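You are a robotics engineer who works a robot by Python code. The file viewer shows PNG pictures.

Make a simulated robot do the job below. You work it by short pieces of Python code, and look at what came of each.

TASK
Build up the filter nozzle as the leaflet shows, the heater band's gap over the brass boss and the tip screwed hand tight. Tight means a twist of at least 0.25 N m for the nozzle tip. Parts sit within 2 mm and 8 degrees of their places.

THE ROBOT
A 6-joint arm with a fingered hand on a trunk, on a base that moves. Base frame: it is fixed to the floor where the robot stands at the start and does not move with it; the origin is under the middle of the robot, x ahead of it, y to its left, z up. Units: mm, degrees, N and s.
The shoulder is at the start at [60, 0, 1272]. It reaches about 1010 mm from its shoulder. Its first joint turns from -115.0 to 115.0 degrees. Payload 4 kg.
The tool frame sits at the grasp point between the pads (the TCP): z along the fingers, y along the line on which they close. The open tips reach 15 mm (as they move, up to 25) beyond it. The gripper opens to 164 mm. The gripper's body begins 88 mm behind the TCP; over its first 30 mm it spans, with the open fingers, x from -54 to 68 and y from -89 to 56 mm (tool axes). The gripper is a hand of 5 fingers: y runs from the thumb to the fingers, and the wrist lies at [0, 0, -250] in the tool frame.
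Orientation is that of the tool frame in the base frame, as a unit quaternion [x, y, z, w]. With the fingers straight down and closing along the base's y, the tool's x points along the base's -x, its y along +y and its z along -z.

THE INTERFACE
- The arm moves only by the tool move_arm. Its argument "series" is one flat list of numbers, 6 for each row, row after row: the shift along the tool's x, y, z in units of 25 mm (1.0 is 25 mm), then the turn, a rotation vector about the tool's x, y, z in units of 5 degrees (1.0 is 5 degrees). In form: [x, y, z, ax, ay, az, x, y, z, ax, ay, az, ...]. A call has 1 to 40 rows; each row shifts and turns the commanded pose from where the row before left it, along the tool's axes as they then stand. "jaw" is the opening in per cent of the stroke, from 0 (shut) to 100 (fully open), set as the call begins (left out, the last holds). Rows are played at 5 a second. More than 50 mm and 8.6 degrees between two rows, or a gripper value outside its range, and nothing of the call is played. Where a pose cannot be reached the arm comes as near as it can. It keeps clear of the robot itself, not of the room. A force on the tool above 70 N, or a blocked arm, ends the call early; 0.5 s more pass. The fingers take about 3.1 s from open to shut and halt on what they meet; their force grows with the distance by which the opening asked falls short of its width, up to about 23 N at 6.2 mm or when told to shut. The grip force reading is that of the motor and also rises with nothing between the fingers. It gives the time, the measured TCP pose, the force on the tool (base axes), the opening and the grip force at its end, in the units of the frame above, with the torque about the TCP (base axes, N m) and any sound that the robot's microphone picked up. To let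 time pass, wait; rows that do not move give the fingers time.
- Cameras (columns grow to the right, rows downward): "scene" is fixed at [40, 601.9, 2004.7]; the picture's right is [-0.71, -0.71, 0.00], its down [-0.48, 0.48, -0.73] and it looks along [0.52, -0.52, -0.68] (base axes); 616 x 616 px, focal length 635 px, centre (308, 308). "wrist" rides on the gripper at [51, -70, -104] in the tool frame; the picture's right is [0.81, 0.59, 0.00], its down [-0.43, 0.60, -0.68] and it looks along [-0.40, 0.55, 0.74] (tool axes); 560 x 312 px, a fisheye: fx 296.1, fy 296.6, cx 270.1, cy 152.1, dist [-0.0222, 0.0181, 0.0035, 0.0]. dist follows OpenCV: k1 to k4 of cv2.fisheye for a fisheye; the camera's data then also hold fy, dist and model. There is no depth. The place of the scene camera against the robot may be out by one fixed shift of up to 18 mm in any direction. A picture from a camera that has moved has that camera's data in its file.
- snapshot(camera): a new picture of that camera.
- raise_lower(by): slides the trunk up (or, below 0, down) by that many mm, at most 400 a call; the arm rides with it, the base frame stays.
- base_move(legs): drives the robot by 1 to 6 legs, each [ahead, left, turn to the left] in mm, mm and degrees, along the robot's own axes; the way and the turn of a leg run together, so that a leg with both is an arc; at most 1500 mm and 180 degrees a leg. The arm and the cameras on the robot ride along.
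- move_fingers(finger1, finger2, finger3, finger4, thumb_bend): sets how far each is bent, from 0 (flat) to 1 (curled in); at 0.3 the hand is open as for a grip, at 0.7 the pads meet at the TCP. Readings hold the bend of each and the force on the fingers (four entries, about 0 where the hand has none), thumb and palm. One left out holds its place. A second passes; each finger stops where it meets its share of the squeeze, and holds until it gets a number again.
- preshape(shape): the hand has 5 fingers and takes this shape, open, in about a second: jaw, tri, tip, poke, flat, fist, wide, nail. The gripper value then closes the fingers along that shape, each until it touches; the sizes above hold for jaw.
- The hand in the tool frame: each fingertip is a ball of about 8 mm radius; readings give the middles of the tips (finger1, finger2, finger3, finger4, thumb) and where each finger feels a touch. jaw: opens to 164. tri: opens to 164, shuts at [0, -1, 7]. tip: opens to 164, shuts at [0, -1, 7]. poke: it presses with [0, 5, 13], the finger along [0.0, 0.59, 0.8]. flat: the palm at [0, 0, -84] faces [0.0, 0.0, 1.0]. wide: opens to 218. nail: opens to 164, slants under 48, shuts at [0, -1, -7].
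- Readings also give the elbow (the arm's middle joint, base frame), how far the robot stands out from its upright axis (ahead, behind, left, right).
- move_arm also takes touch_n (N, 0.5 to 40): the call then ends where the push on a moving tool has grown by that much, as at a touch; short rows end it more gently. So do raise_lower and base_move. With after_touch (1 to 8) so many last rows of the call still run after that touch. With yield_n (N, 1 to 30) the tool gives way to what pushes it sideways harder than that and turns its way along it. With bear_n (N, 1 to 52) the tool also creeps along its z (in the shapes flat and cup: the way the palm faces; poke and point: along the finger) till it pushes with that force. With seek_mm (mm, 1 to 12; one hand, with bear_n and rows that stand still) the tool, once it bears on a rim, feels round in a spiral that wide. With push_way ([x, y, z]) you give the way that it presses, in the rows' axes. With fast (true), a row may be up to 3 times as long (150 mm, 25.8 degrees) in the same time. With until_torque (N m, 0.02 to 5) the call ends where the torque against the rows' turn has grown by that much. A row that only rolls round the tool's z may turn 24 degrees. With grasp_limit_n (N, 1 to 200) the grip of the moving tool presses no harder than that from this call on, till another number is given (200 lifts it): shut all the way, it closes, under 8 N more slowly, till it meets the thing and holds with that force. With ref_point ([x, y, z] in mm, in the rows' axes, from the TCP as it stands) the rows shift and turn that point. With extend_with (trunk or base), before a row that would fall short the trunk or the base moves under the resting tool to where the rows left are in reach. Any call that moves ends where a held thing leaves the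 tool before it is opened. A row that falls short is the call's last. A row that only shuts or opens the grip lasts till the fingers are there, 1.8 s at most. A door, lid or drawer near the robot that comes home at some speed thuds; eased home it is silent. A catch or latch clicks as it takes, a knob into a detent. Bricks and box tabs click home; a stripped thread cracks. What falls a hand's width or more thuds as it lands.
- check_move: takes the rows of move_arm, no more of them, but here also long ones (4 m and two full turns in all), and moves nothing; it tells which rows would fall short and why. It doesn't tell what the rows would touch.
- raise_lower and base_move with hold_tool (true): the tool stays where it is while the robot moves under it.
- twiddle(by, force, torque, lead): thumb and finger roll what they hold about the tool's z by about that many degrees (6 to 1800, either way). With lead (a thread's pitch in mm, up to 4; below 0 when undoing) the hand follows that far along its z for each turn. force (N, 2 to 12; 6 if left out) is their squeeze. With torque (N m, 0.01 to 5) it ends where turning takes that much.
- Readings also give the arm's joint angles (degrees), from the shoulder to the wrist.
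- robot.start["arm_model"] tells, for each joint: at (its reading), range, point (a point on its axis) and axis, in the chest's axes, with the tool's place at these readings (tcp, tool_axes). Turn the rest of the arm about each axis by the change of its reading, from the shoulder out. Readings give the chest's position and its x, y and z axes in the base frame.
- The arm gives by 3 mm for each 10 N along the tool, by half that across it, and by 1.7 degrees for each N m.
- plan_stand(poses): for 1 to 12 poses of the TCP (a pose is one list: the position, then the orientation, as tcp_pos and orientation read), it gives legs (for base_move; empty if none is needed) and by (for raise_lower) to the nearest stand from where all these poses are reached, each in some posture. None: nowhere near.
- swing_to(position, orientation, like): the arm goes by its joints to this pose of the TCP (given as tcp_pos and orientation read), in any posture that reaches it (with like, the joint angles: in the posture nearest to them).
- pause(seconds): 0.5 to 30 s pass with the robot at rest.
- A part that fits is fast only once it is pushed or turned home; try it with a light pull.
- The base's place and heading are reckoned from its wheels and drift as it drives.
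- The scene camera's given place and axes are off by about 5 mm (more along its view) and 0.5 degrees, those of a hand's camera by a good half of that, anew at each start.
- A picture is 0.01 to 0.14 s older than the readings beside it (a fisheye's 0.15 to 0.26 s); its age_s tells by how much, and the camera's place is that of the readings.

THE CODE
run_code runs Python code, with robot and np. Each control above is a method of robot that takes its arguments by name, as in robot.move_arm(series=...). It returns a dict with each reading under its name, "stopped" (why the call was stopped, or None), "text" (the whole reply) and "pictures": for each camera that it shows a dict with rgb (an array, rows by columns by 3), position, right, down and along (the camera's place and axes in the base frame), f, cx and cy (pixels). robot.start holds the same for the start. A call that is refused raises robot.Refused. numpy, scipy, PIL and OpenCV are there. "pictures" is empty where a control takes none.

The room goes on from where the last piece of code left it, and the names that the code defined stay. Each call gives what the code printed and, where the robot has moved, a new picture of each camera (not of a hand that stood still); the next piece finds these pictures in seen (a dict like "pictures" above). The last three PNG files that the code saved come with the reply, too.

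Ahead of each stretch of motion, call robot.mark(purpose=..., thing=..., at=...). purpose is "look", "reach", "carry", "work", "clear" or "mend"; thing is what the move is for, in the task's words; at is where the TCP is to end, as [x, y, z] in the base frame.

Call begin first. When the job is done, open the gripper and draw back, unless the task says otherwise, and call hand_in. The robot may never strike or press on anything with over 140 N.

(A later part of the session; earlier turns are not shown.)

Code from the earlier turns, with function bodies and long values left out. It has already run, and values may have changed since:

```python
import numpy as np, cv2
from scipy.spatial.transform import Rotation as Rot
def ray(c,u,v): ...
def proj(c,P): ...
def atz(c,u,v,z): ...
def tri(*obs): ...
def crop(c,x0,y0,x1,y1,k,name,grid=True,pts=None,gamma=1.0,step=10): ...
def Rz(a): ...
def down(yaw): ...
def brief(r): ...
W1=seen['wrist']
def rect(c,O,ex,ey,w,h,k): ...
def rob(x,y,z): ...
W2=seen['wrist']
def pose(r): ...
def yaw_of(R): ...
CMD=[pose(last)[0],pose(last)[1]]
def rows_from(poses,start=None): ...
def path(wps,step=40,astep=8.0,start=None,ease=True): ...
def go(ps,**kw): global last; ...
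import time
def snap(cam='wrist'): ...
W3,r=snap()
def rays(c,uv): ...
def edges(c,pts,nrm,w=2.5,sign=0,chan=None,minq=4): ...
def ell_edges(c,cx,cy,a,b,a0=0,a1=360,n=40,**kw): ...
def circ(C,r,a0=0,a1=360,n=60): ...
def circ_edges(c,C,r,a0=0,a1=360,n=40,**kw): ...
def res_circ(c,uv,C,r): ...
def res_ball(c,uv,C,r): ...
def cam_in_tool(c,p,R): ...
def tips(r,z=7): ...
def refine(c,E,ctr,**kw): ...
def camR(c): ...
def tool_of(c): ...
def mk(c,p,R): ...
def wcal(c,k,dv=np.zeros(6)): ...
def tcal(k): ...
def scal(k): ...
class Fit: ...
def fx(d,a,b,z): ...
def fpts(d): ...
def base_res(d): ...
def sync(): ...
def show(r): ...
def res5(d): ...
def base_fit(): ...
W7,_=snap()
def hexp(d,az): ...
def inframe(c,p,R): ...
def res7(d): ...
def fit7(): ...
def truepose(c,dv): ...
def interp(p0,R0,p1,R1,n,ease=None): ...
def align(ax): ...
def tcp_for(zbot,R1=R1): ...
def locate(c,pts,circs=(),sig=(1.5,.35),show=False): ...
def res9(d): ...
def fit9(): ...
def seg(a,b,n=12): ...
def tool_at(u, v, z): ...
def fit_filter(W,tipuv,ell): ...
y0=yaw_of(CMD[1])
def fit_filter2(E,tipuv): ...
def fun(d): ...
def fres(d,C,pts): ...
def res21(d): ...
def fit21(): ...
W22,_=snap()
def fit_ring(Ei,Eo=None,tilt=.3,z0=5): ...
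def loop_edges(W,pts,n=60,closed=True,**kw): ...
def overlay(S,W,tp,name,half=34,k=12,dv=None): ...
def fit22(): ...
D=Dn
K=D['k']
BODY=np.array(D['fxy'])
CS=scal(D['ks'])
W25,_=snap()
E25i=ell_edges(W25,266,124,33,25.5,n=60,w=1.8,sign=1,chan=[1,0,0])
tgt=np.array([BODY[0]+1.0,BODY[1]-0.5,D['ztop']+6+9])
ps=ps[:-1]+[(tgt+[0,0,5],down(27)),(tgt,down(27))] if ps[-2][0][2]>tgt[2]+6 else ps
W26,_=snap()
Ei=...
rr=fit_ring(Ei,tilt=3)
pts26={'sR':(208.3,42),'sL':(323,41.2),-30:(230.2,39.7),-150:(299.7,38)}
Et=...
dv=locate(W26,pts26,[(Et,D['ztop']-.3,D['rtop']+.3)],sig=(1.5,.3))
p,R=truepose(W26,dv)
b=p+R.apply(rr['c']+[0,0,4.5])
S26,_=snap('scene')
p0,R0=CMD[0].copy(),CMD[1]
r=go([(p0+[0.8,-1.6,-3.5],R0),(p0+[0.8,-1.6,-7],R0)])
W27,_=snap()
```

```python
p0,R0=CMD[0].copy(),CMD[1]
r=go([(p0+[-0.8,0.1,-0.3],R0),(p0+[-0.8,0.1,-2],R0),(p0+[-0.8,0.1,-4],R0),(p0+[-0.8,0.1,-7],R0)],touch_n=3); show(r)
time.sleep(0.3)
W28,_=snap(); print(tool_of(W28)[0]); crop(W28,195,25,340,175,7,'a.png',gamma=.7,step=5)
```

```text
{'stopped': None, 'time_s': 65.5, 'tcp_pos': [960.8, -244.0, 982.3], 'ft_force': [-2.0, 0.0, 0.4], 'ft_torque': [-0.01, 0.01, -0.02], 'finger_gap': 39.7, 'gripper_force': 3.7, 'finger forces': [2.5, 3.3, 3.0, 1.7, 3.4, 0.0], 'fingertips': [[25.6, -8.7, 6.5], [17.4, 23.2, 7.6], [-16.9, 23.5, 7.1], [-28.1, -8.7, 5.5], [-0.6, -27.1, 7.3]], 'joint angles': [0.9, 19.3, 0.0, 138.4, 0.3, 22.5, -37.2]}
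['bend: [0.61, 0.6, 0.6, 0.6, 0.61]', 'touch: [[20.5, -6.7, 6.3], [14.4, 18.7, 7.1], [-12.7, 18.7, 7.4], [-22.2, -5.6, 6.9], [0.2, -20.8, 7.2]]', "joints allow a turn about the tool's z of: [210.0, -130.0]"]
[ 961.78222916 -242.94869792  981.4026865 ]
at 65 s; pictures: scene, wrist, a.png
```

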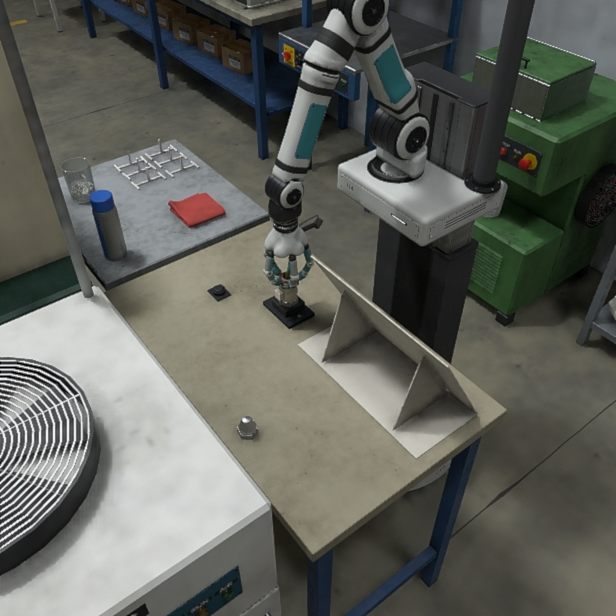

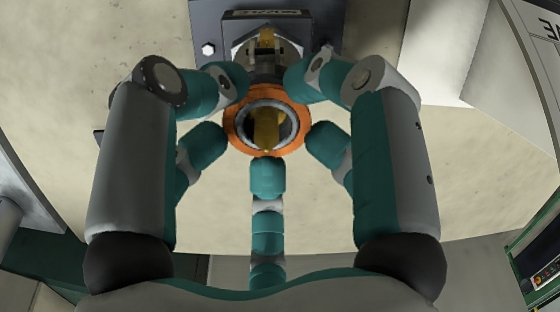

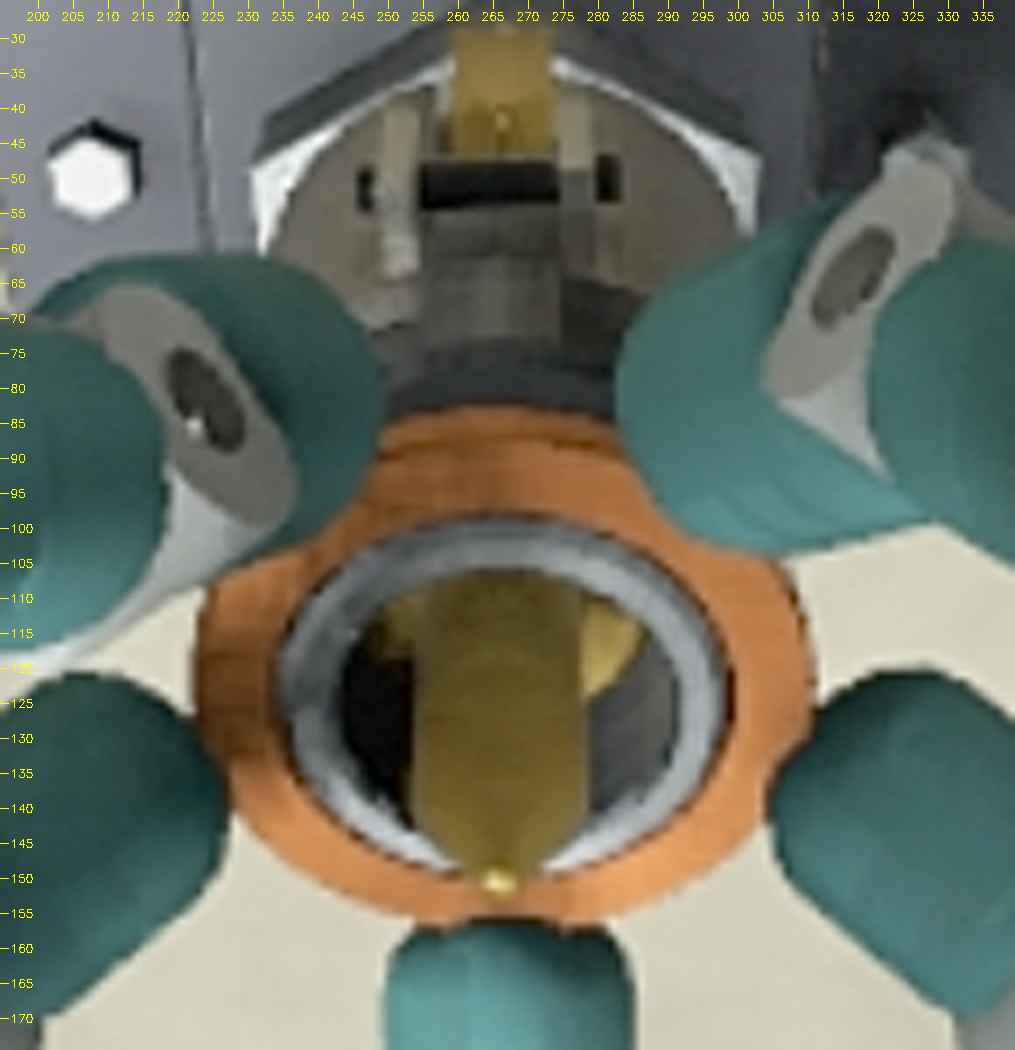

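```python
p0,R0=CMD[0].copy(),CMD[1]
r=go([(p0+[-0.1,0.1,-dz],R0) for dz in (3,6.5,10,12,13.5,15,16)],touch_n=3.5); show(r)
time.sleep(0.3)
W29,_=snap(); print(tool_of(W29)[0]); crop(W29,195,30,340,185,7,'a.png',gamma=.7,step=5)
```

```text
{'stopped': "stopped in row 5: the force on the tool changed by as much as was asked; the commanded pose now lies on the row's line, as far along as the tool got", 'time_s': 67.1, 'tcp_pos': [960.0, -243.9, 970.1], 'ft_force': [-0.4, -1.8, 1.6], 'ft_torque': [0.02, -0.02, -0.03], 'finger_gap': 39.6, 'gripper_force': 3.3, 'finger forces': [2.4, 3.1, 2.6, 2.1, 3.7, 0.0], 'fingertips': [[25.6, -8.7, 6.5], [17.4, 23.2, 7.6], [-16.9, 23.5, 7.1], [-28.1, -8.7, 5.5], [-0.6, -27.1, 7.3]], 'joint angles': [0.7, 21.3, 0.0, 138.1, 0.3, 20.7, -37.1]}
['bend: [0.61, 0.6, 0.6, 0.6, 0.61]', 'touch: [[21.6, -5.9, 6.9], [14.3, 17.7, 7.2], [-12.6, 17.7, 7.6], [-22.3, -7.2, 7.2], [0.5, -20.9, 7.3]]', "joints allow a turn about the tool's z of: [210.0, -130.0]", "stopped in row 5: the force on the tool changed by as much as was asked; the commanded pose now lies on the row's line, as far along as the tool got"]
[ 961.24348167 -241.39075262  970.27103604]
at 67 s; pictures: scene, wrist, a.png
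```

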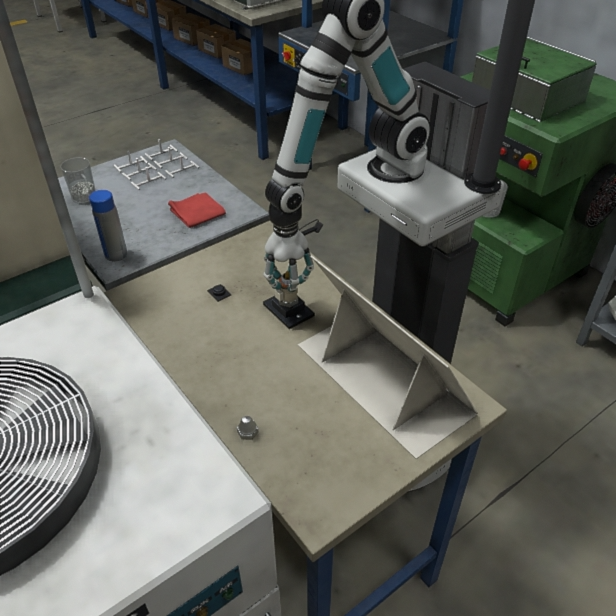

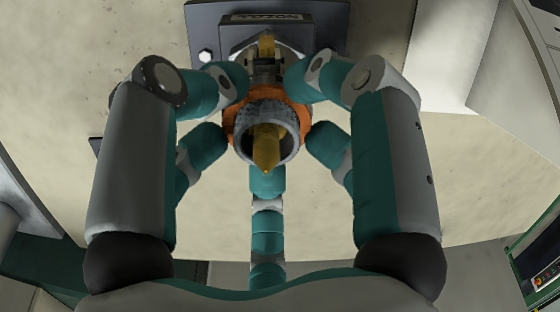

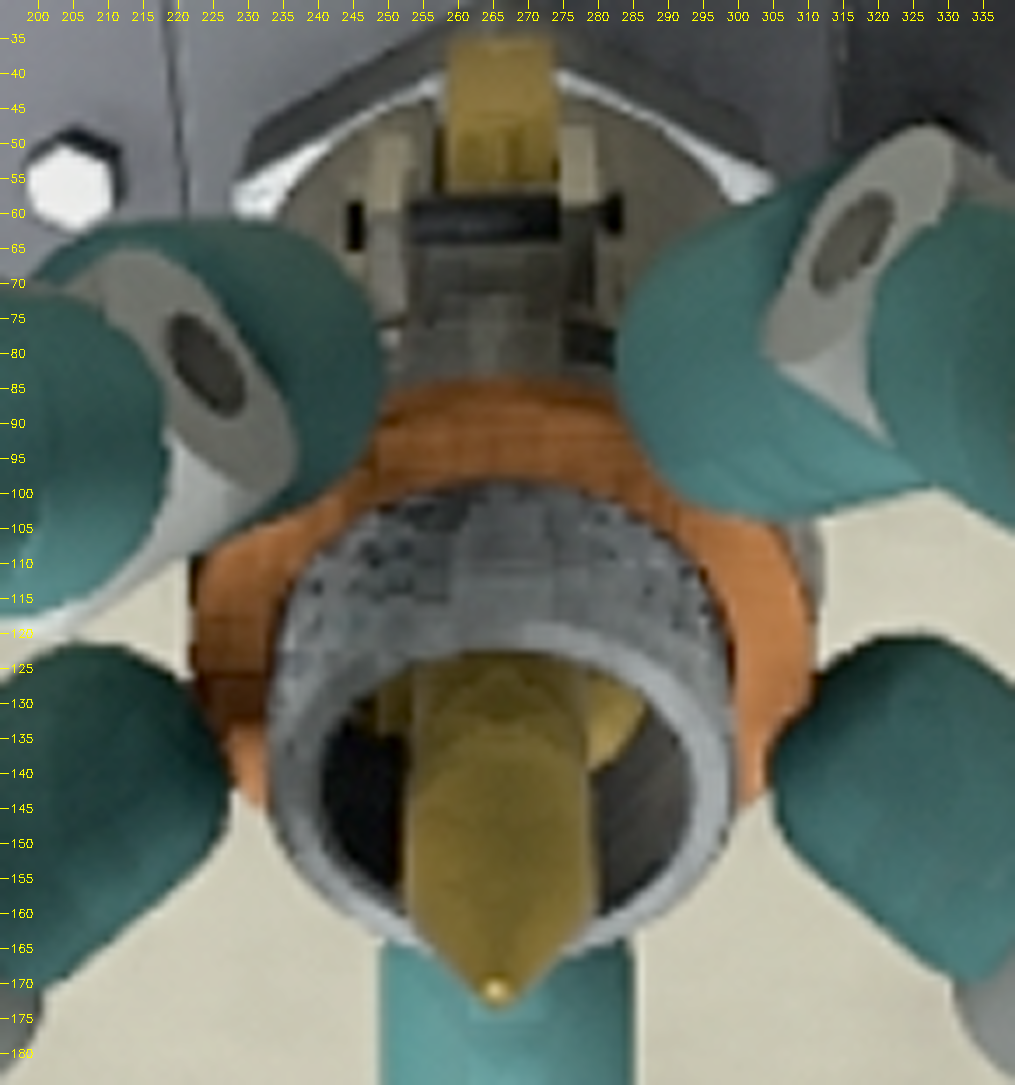

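```python
p0,R0=CMD[0].copy(),CMD[1]
robot.mark(purpose='clear',thing='sealing ring',at=[float(p0[0]),float(p0[1]),1022.])
r=go([(p0,R0),(p0+[0,0,1],R0),(p0+[0,0,7],R0),(p0+[0,0,22],R0),(p0+[0,0,40],R0),(p0+[0,0,52],R0)],jaw=50); show(r)
time.sleep(0.3)
W30,_=snap(); S30,_=snap('scene'); crop(W30,195,0,340,135,7,'a.png',gamma=.7,step=5)
crop(W22,480,245,535,305,14,'b.png',gamma=.7,step=5)
crop(S30,268,262,308,308,22,'c.png',gamma=.7,step=5)
```

```text
{'stopped': None, 'time_s': 70.1, 'tcp_pos': [961.3, -242.5, 1022.4], 'ft_force': [-0.2, 0.2, 0.4], 'ft_torque': [0.02, -0.01, -0.01], 'finger_gap': 81.9, 'gripper_force': 0.0, 'finger forces': [0.1, 0.1, 0.1, 0.0, 0.0, 0.0], 'fingertips': [[46.2, -15.6, 6.6], [27.7, 39.2, 7.2], [-28.3, 40.1, 7.5], [-47.1, -15.0, 5.9], [-0.5, -49.0, 7.1]], 'joint angles': [0.8, 12.2, 0.0, 138.9, 0.2, 29.0, -37.1]}
['bend: [0.5, 0.5, 0.5, 0.5, 0.5]', "joints allow a turn about the tool's z of: [210.0, -130.0]"]
at 70 s; pictures: scene, wrist, a.png, b.png, c.png
```

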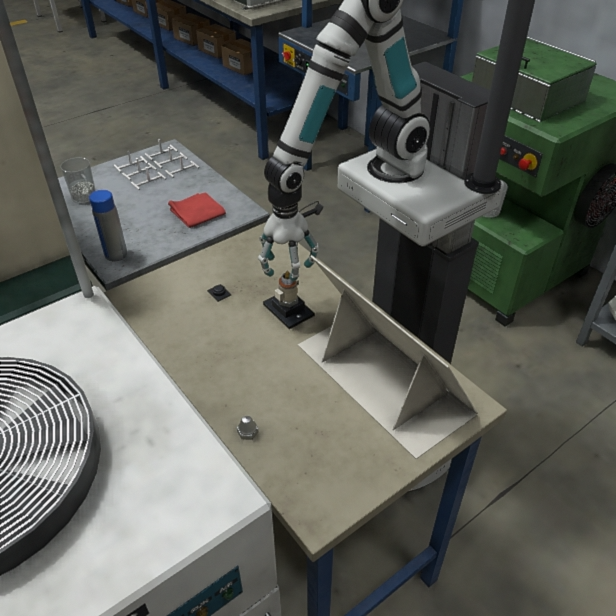

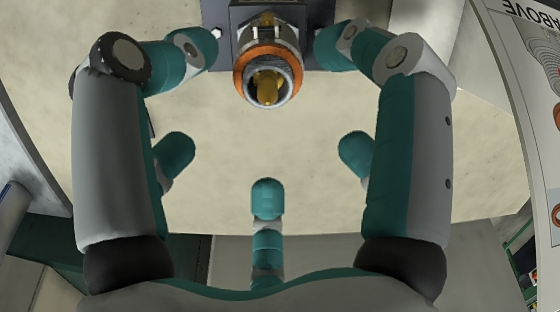

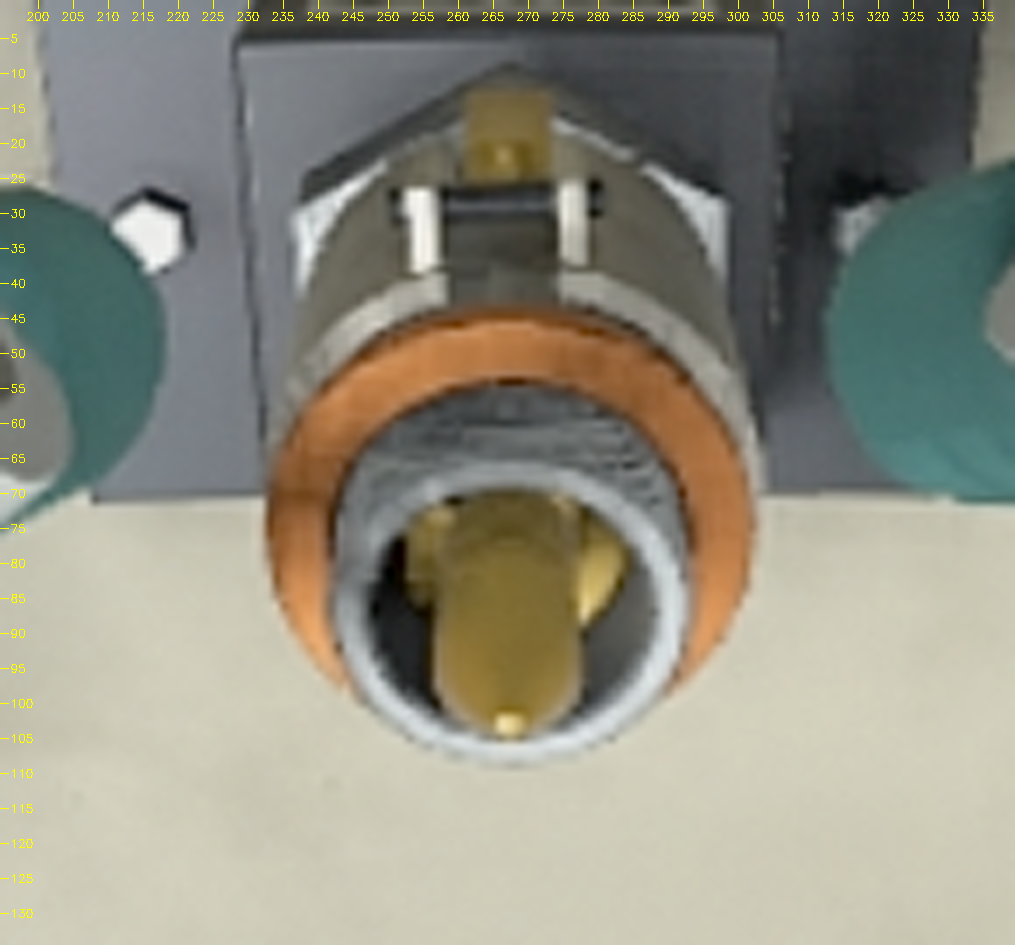

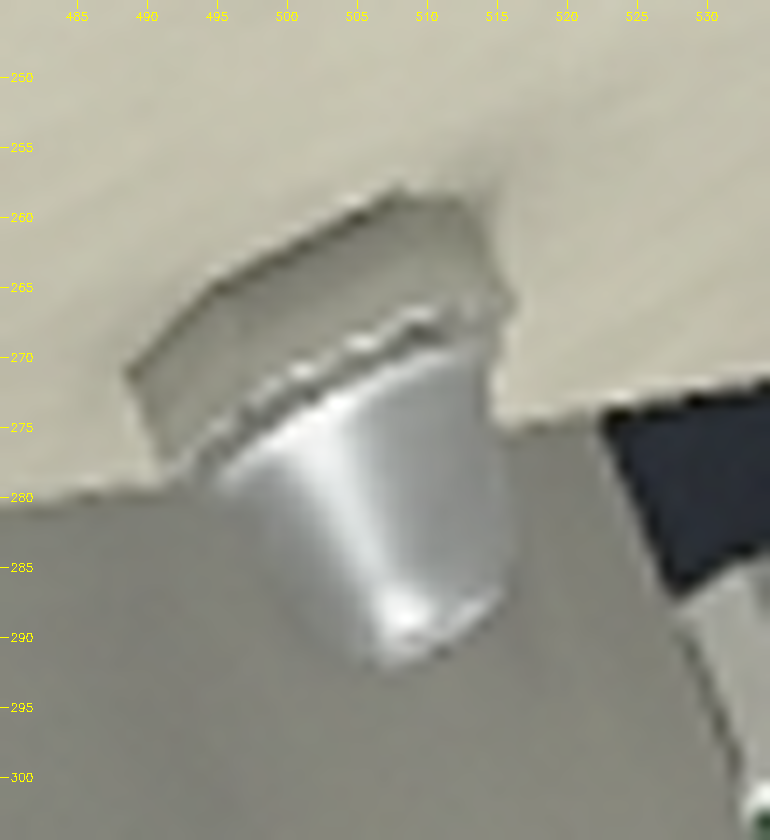

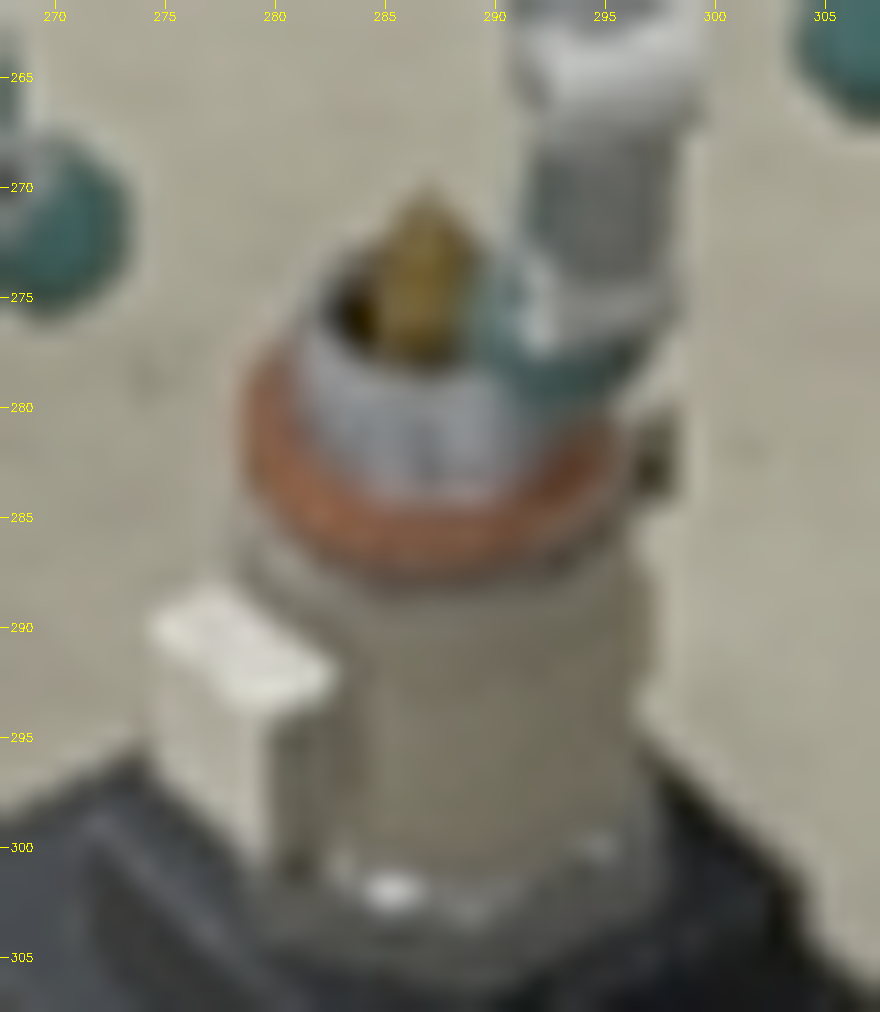

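```python
pts30={'sR':(215.7,33.5),'bNR':(228.7,5.3),'bNL':(306.2,4.3),-30:(236.2,29.7),-150:(298.8,28.7)}
Eb30=ell_edges(W30,268,87,21,18.2,n=40,w=1.5,sign=1)
dv30=locate(W30,pts30,[(Eb30,D['ztop'],D['rb'])],sig=(1.2,.3)); C30=wcal(W30,K,dv30)
Eri=ell_edges(W30,267.8,76,25.8,22.2,195,345,20,w=1.5,sign=1,chan=[1,0,-1],minq=3)
Ero=np.vstack([ell_edges(W30,267.6,75.5,35,29.5,145,195,10,w=1.5,sign=-1,chan=[1,0,-1],minq=3),ell_edges(W30,267.6,75.5,35,29.5,-15,35,10,w=1.5,sign=-1,chan=[1,0,-1],minq=3)])
f=Fit();f.add('xy',BODY,.4);f.add('z',965);f.add('ro',22,1)
f.solve(lambda d:[res_circ(C30,Eri,np.r_[d['xy'],d['z']],D['rri'])/.6,res_circ(C30,Ero,np.r_[d['xy'],d['z']],d['ro'])/.6])
print('filter point z',tri((C30,267.3,103.7),(CS,287,270.2)))
C2=wcal(W2,K,D['dW2']);C3=wcal(W3,K,D['dW3']);C22=wcal(W22,K)
TT,e=tri((C2,295.5,263),(C3,205.5,250),(CS,246.3,418),(C22,510.5,289.5)); print('tip top',TT,e)
print('hex corners bottom',[atz(CS,*q,D['T']).round(1) for q in [(241.3,439),(252.3,439.2),(257.8,431.5)]])
d_=np.linalg.norm(TT-C22['position']); print('hex height',np.hypot(2.7,7)*d_/296,'total',np.hypot(8,26)*d_/296)
# leaflet's right edge: its plane, seen from near
crop(W30,450,0,560,300,4,'a.png',step=10,gamma=.8); crop(W7,450,0,560,312,4,'b.png',step=10,gamma=.8); crop(W1,155,55,290,255,5,'c.png')
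```

```text
dv [-0.21  0.06 -2.08 -0.05  0.07 -0.09] +- [0.16 0.38 0.53 0.15 0.12 0.21]
rms [0.42, 0.46]
xy [ 960.61 -240.36] +- [0.1  0.36]
z 965.13 +- 0.9
ro 22.08 +- 0.16
rms [0.13, 0.29]
filter point z (array([ 960.31832869, -241.13214275,  997.30777962]), [0.1302481890141244, 0.13024818901394902])
tip top [750.7357023   97.32494218 907.59086871] [1.1260150223566348, 2.183658611939135, 0.7906611068293423, 3.183161712521538]
hex corners bottom [array([745.4, 121. , 861.9]), array([727.6, 105. , 861.9]), array([733.7,  82.9, 861.9])]
hex height 13.510844100577533 total 48.987211442096374
at 70 s; pictures: a.png, b.png, c.png
```

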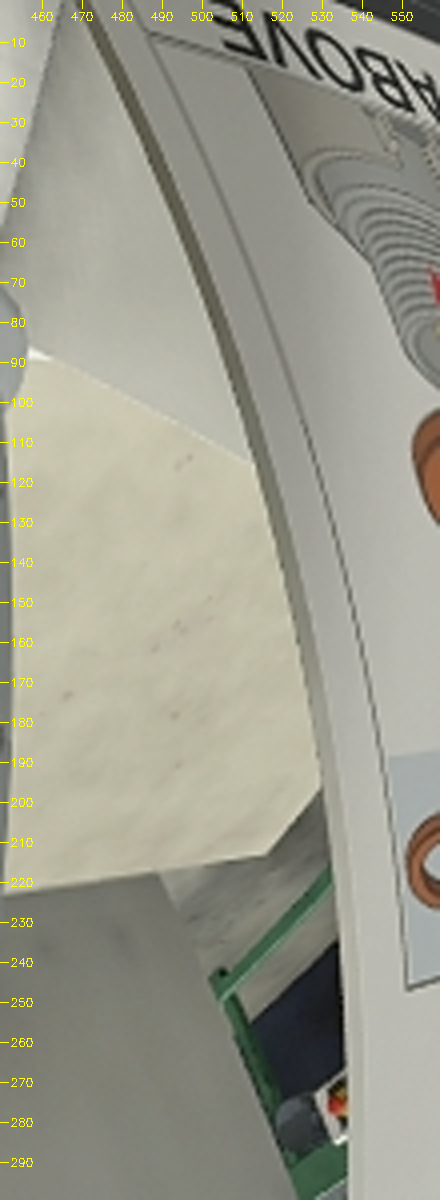

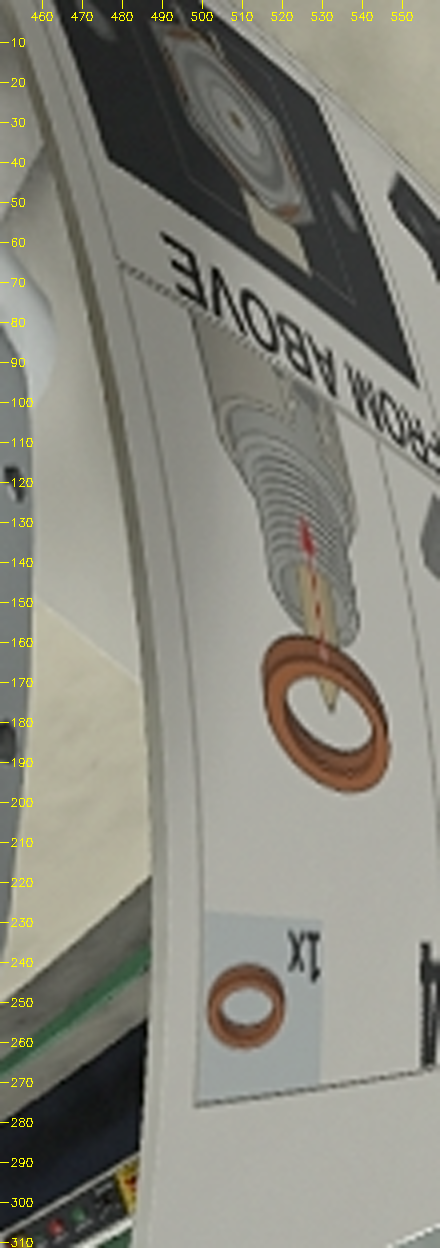

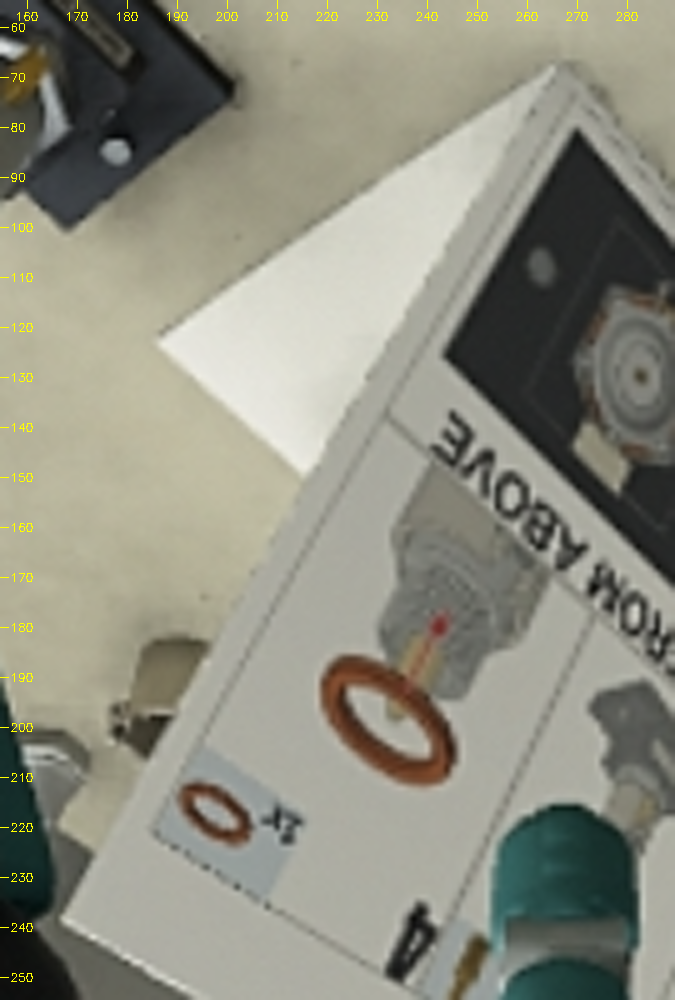

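```python
U=np.array([np.cos(np.radians(D['fyaw'])),np.sin(np.radians(D['fyaw'])),0]);V=np.array([-U[1],U[0],0]);B3=np.r_[BODY,0]
def uv_(P): return (np.round((P-B3)@U,1),np.round((P-B3)@V,1),np.round(P[2],1))
C7=wcal(W7,K,D['dW7']);C1=wcal(W1,K)
print('base corner',uv_(atz(C3,282.6,138.2,D['T']+1)),uv_(atz(CS,297.5,344,D['T']+1)))
for n,o in [('border top',[(C30,551.5,247),(C7,498.2,276),(C1,184.5,221)]),('border mid',[(C30,486.5,8.3),(C7,479.3,65),(C1,231.7,137)])]:
    P,e=tri(*o); print(n,uv_(P),np.round(e,1))
P,e=tri((C1,166.5,238.5),(CS,311,255.5)); print('top corner',uv_(P),e)
TIP=np.array([750.3,98.0])
ps=path([[945,-170,1035,55],[890,-50,1025,95],[*TIP,955,150]])
print(len(ps),robot.check_move(series=rows_from(ps))['text'])
print('min distance to leaflet corner',min(np.hypot(*(q[0][:2]-P[:2])) for q in ps))
```

```text
base corner (np.float64(-117.2), np.float64(57.8), np.float64(862.9)) (np.float64(-115.8), np.float64(56.5), np.float64(862.9))
border top (np.float64(-130.1), np.float64(0.5), np.float64(1099.1)) [1.3 0.8 0.6]
border mid (np.float64(-132.0), np.float64(-65.5), np.float64(980.9)) [0.6 1.3 1.2]
top corner (np.float64(-119.7), np.float64(15.1), np.float64(1125.6)) [0.2169325003094353, 0.21693250030937092]
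17 every row is in reach
fingertips at the last pose, as now bent (base frame): [[799.0, 90.0, 948.0], [756.0, 52.0, 948.0], [706.0, 79.0, 948.0], [718.0, 136.0, 949.0], [776.0, 142.0, 948.0]]
min distance to leaflet corner 106.76895799764466
at 70 s; pictures: scene, wrist
```

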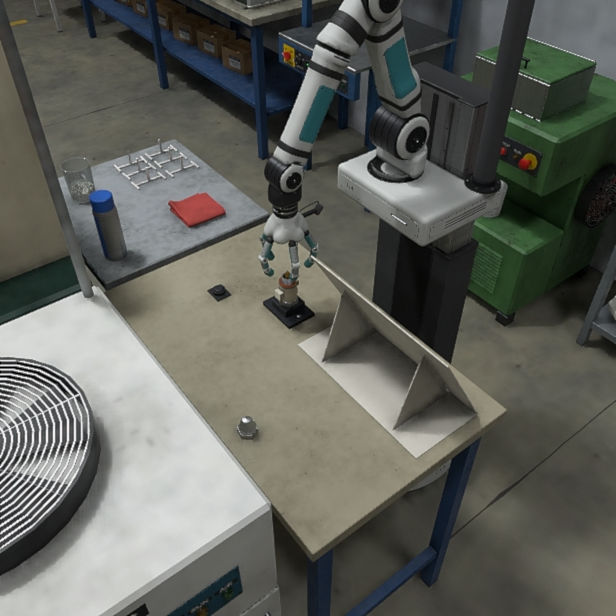

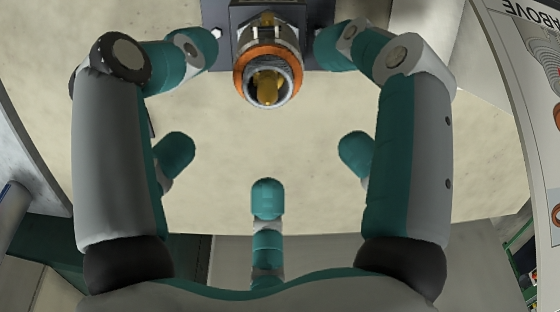

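```python
def azline(c,uvs):
    Dd=rays(c,uvs); a=np.arctan2(Dd[:,1],Dd[:,0]); print(np.degrees(a).round(2)); a=a.mean(); return np.array(c['position'])[:2],np.array([np.cos(a),np.sin(a)])
o1,d1=azline(C30,[(489.5,218),(505,252),(524,297)]); o2,d2=azline(CS,[(272,520),(277,610)])
t=np.linalg.solve(np.c_[d1,-d2],o2-o1); X=o1+t[0]*d1; print('machine corner',X)
o,d=ray(CS,270,503); zt_=o[2]+d[2]*np.linalg.norm(X-o[:2])/np.hypot(*d[:2]); print('top z',zt_)
A_,B_=atz(CS,268,500,zt_),atz(CS,104,291,zt_); print(A_,B_)
e_=(B_-A_)[:2]/np.linalg.norm((B_-A_)[:2]); w_=TIP-A_[:2]; print('tip to machine',e_[0]*w_[1]-e_[1]*w_[0])
crop(S30,200,400,340,616,5,'a.png',gamma=.8)
```

```text
[127.6  127.58 127.71]
[-39.08 -38.3 ]
machine corner [474.88971377 281.38301184]
top z 1118.6001386702956
[ 479.03495922  277.6618289  1118.60013867] [1090.10082221  175.0336663  1118.60013867]
tip to machine -132.25079116789584
at 70 s; pictures: a.png
```

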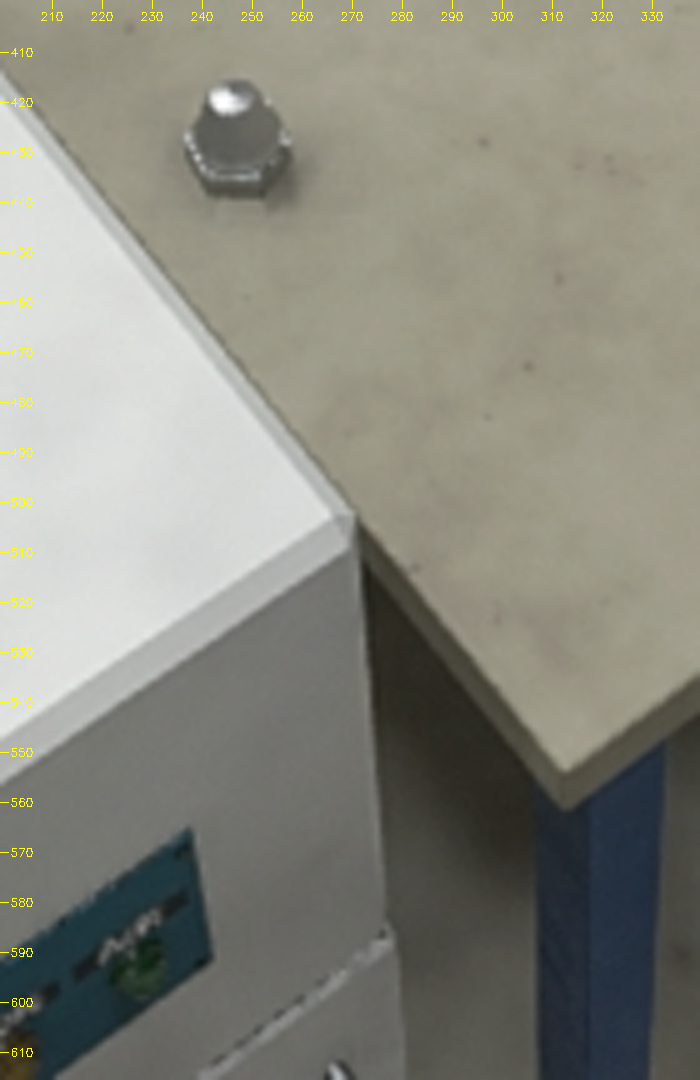

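```python
robot.mark(purpose='reach',thing='nozzle tip',at=[float(TIP[0]),float(TIP[1]),940.])
ps=path([[952,-165,1035,55],[895,-40,1020,95],[TIP[0]+12,TIP[1]-12,975,143],[*TIP,940,151]])
r=go(ps); show(r)
time.sleep(0.3)
W31,_=snap(); print(tool_of(W31)[0],tool_of(W31)[1].apply([0,0,1]),CMD[0]); crop(W31,205,10,330,135,9,'a.png',gamma=.8,step=5)
```

```text
{'stopped': None, 'time_s': 74.0, 'tcp_pos': [751.7, 97.4, 940.2], 'ft_force': [0.4, 0.4, -0.8], 'ft_torque': [0.0, -0.04, 0.03], 'finger_gap': 81.9, 'gripper_force': 0.0, 'finger forces': [0.0, 0.0, 0.0, 0.0, 0.0, 0.0], 'fingertips': [[46.2, -15.6, 6.6], [27.8, 40.5, 6.7], [-28.3, 40.1, 7.5], [-47.1, -15.0, 5.9], [-0.5, -49.0, 7.1]], 'joint angles': [-21.7, 64.7, 0.0, 59.4, 0.0, 55.7, -138.4]}
['bend: [0.5, 0.5, 0.5, 0.5, 0.5]', "joints allow a turn about the tool's z of: [310.0, -30.0]"]
[752.06410928  98.9003767  939.73489162] [ 3.14040561e-03  5.18900284e-04 -9.99994934e-01] [750.3  98.  940. ]
at 74 s; pictures: scene, wrist, a.png
```

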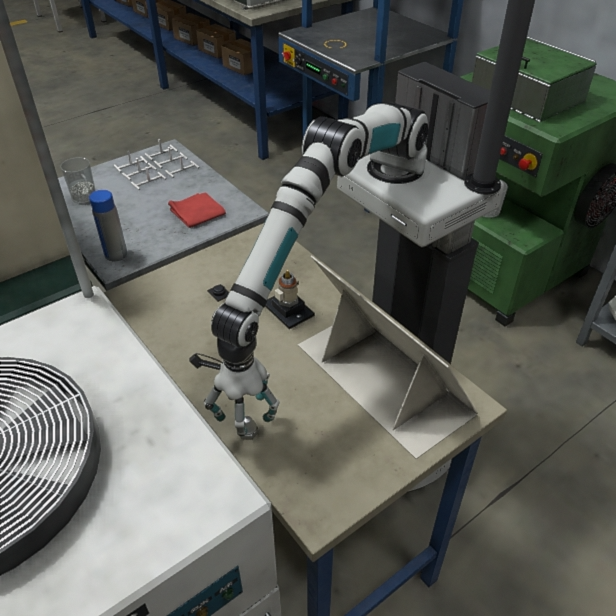

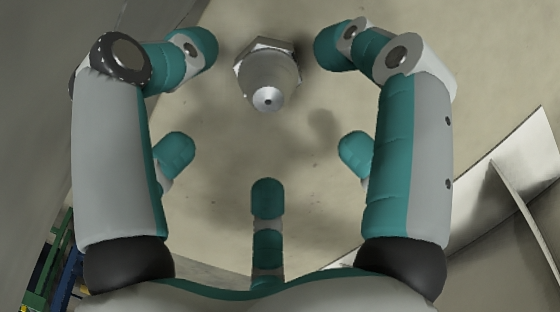

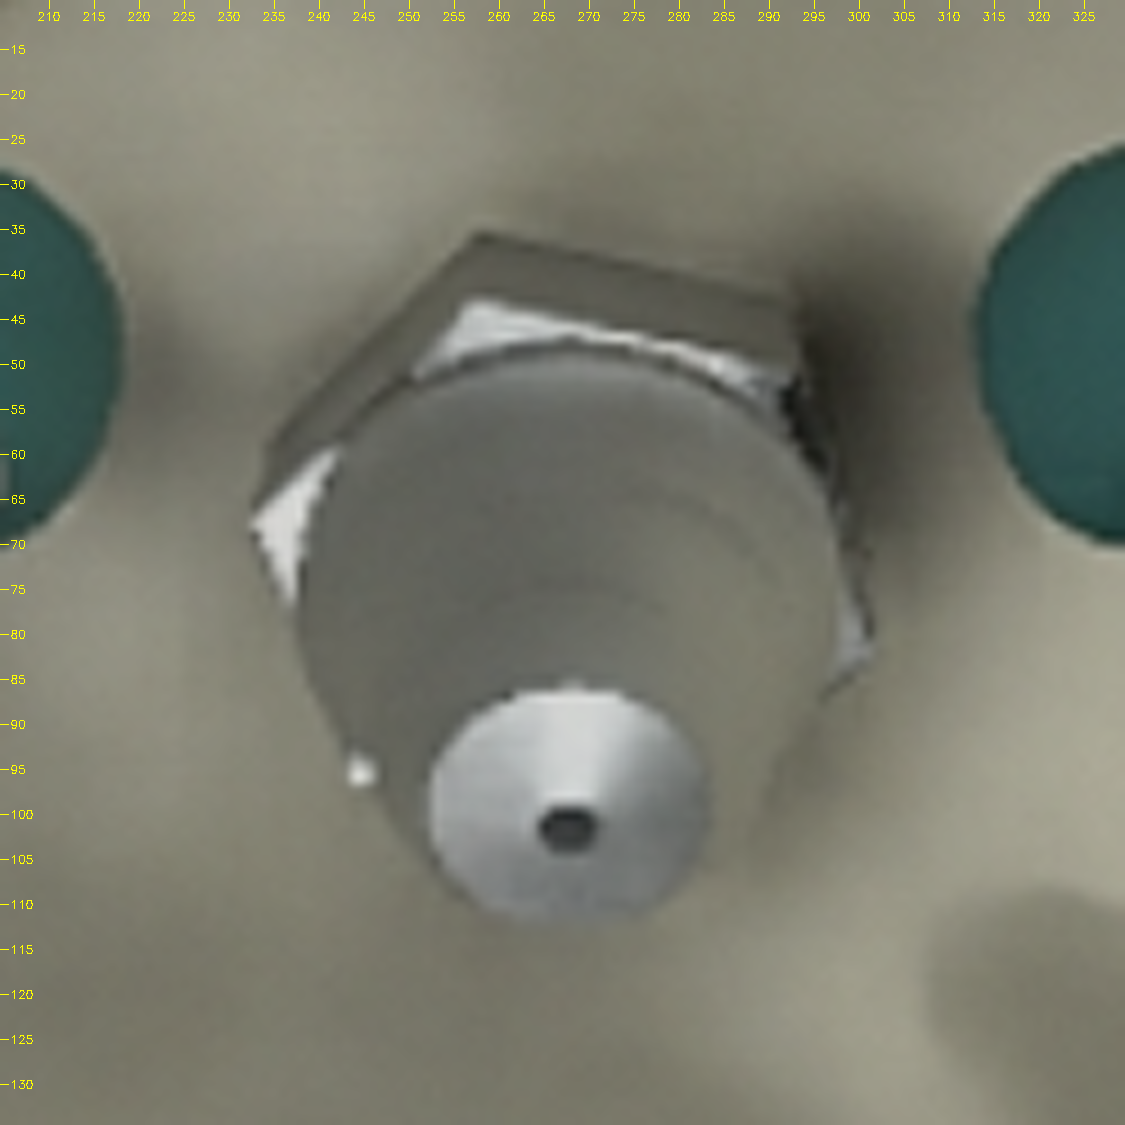

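```python
def hexc(d,k,z): a=np.radians(d['a']+60*k); return np.r_[d['xy']+d['R']*np.array([np.cos(a),np.sin(a)]),z]
f=Fit();f.add('xy',TIP);f.add('a',43);f.add('R',23);f.add('T',D['T'],1.2);f.add('hh',14);f.add('H',46);f.add('dv',np.zeros(6),[1,1,1,.2,.2,.2]);f.add('r22',np.zeros(3),.3)
def fun(d):
    C=wcal(W31,K,d['dv']);T=d['T'];top=np.r_[d['xy'],T+d['H']];Cc=wcal(W22,K,np.r_[0,0,0,d['r22']])
    return [(proj(C,[hexc(d,0,T+d['hh']),hexc(d,1,T+d['hh']),hexc(d,-2,T+d['hh']),hexc(d,2,T+d['hh']),hexc(d,0,T),hexc(d,-1,T),top])-[(256.8,42.8),(232.2,67.5),(301.8,82),(243.5,96.8),(258,35),(292.7,43.3),(267.7,101.7)])/.5,
            (proj(Cc,[hexc(d,0,T),hexc(d,-1,T),hexc(d,-2,T),hexc(d,0,T+d['hh']),top])-[(488.4,271.2),(494.7,265),(508,258),(491.3,278.3),(510.5,290)])/.8,
            (proj(CS,[hexc(d,1,T),hexc(d,2,T),hexc(d,3,T),top])-[(241.3,439),(252.3,439.2),(257.8,431.5),(246.3,418)])/1.0]
TP=f.solve(fun); p,R=truepose(W31,TP['dv']); print('tool',p,'tip base in tool',R.inv().apply(np.r_[TP['xy'],TP['T']]-p))
```

```text
xy [750.12  97.25] +- [0.83 0.79]
a 40.69 +- 0.46
R 23.8 +- 0.24
T 861.8 +- 0.91
hh 13.87 +- 0.74
H 46.89 +- 0.77
dv [ 0.24  0.05 -0.24 -0.02  0.    0.  ] +- [0.88 0.77 0.96 0.19 0.19 0.2 ]
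r22 [ 0.15  0.27 -0.11] +- [0.28 0.22 0.12]
rms [0.47, 0.28, 0.33]
tool [752.30152909  98.9537404  939.49308832] tip base in tool [-1.27755313  2.68112131 77.68441837]
at 74 s; pictures: none, as the robot has not moved
```

```python
p0=CMD[0].copy(); cor=TP['xy']-p[:2]; dz=p[2]-(TP['T']+17.3)
robot.mark(purpose='reach',thing='nozzle tip',at=[float(TP['xy'][0]),float(TP['xy'][1]),879.])
r=go([(p0+[*(cor*a),-dz*b_],down(149)) for a,b_ in ((.5,.15),(1,.42),(1,.68),(1,.87),(1,.96),(1,1))],jaw=38); show(r)
time.sleep(0.3)
W32,_=snap(); print(tool_of(W32)[0]); crop(W32,195,50,340,200,7,'a.png',gamma=.7,step=5)
```

```text
{'stopped': None, 'time_s': 75.7, 'tcp_pos': [749.4, 97.8, 879.5], 'ft_force': [0.1, -0.8, -0.6], 'ft_torque': [0.0, 0.01, -0.02], 'finger_gap': 63.0, 'gripper_force': 0.1, 'finger forces': [0.0, 0.1, 0.0, 0.1, 0.1, 0.0], 'fingertips': [[37.2, -11.9, 6.5], [23.3, 30.0, 7.3], [-23.0, 32.1, 6.7], [-36.5, -12.3, 5.3], [-0.3, -39.6, 6.2]], 'joint angles': [-22.0, 71.9, 0.0, 55.2, -0.3, 52.9, -136.2]}
['bend: [0.55, 0.55, 0.55, 0.55, 0.54]', "joints allow a turn about the tool's z of: [300.0, -30.0]"]
[750.99261883  99.53582345 879.90338071]
at 76 s; pictures: scene, wrist, a.png
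```

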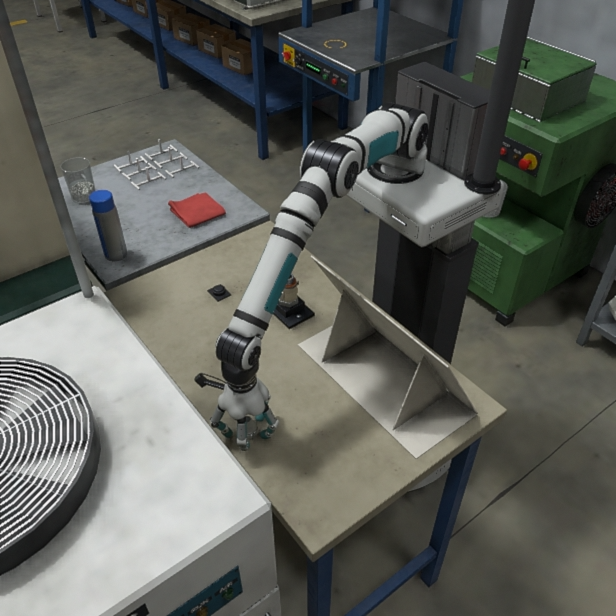

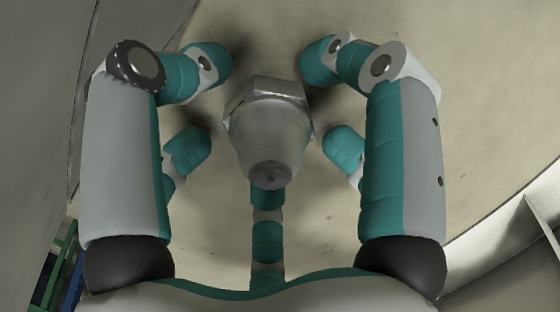

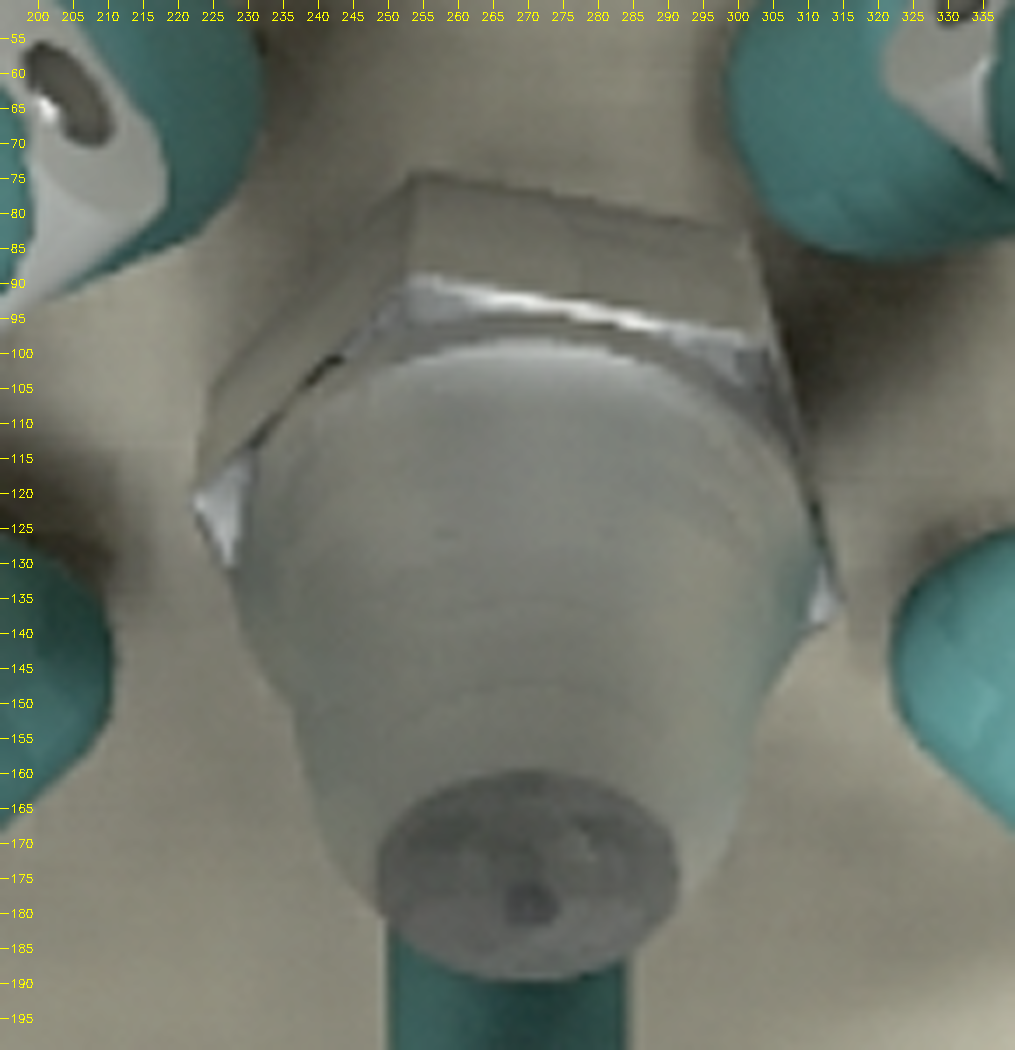

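```python
f.add('dv2',np.zeros(6),[1,1,1,.2,.2,.2])
def fun2(d):
    C=wcal(W32,K,d['dv2']);T=d['T'];h=T+d['hh']
    return fun(d)+[(proj(C,[hexc(d,0,h),hexc(d,1,h),hexc(d,-1,h),hexc(d,-2,h),hexc(d,0,T),hexc(d,-1,T),hexc(d,1,T),np.r_[d['xy'],T+d['H']]])-[(252.7,88.7),(222,121),(305,98.7),(315,137),(253.7,74),(301.3,82.5),(225,104.5),(270.2,178.7)])/.5]
TP=f.solve(fun2); p,R=truepose(W32,TP['dv2']); b32=R.inv().apply(np.r_[TP['xy'],TP['T']]-p); print('tool',p,'tip base in tool',b32)
```

```text
xy [750.38  97.42] +- [0.7  0.64]
a 40.76 +- 0.3
R 23.73 +- 0.18
T 861.63 +- 0.84
hh 14.54 +- 0.34
H 47.37 +- 0.46
dv [ 0.35  0.15 -0.16  0.01 -0.01  0.03] +- [0.71 0.63 0.85 0.18 0.19 0.19]
r22 [ 0.16  0.27 -0.15] +- [0.28 0.22 0.11]
dv2 [-0.33 -0.27 -0.01 -0.05 -0.01 -0.03] +- [0.72 0.63 0.73 0.18 0.19 0.19]
rms [0.51, 0.36, 0.28, 0.7]
tool [750.65886787  99.26887235 879.89793507] tip base in tool [ 0.60545748  1.75789246 18.27075961]
at 76 s; pictures: none, as the robot has not moved
```

```python
p0,R0=CMD[0].copy(),CMD[1]; tgt=p0+R0.apply([0.6,1.6,1.3])
r=go([(tgt,R0)]*7,jaw=0,grasp_limit_n=7); show(r)
time.sleep(0.3)
W33,_=snap(); crop(W33,195,50,340,200,7,'a.png',gamma=.7,step=5)
```

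```text
{'stopped': None, 'time_s': 77.8, 'tcp_pos': [749.8, 96.4, 877.5], 'ft_force': [-1.4, 1.0, 0.0], 'ft_torque': [-0.04, 0.01, -0.01], 'finger_gap': 40.0, 'gripper_force': 6.6, 'finger forces': [5.5, 6.0, 6.8, 5.2, 6.2, 0.0], 'fingertips': [[27.7, -9.9, 6.1], [16.1, 23.1, 7.4], [-15.0, 20.8, 5.9], [-24.1, -7.4, 6.2], [-0.5, -26.9, 6.5]], 'joint angles': [-22.0, 71.8, 0.0, 55.6, -0.3, 52.6, -136.1]}
['mean force: [-0.26, 0.09, 0.23]', 'bend: [0.6, 0.6, 0.62, 0.62, 0.6]', 'touch: [[24.3, -6.3, 6.8], [14.9, 16.6, 7.1], [-11.2, 17.4, 6.1], [-19.0, -5.5, 6.1], [1.6, -22.1, 6.4]]', "joints allow a turn about the tool's z of: [300.0, -30.0]"]
at 78 s; pictures: scene, wrist, a.png
```

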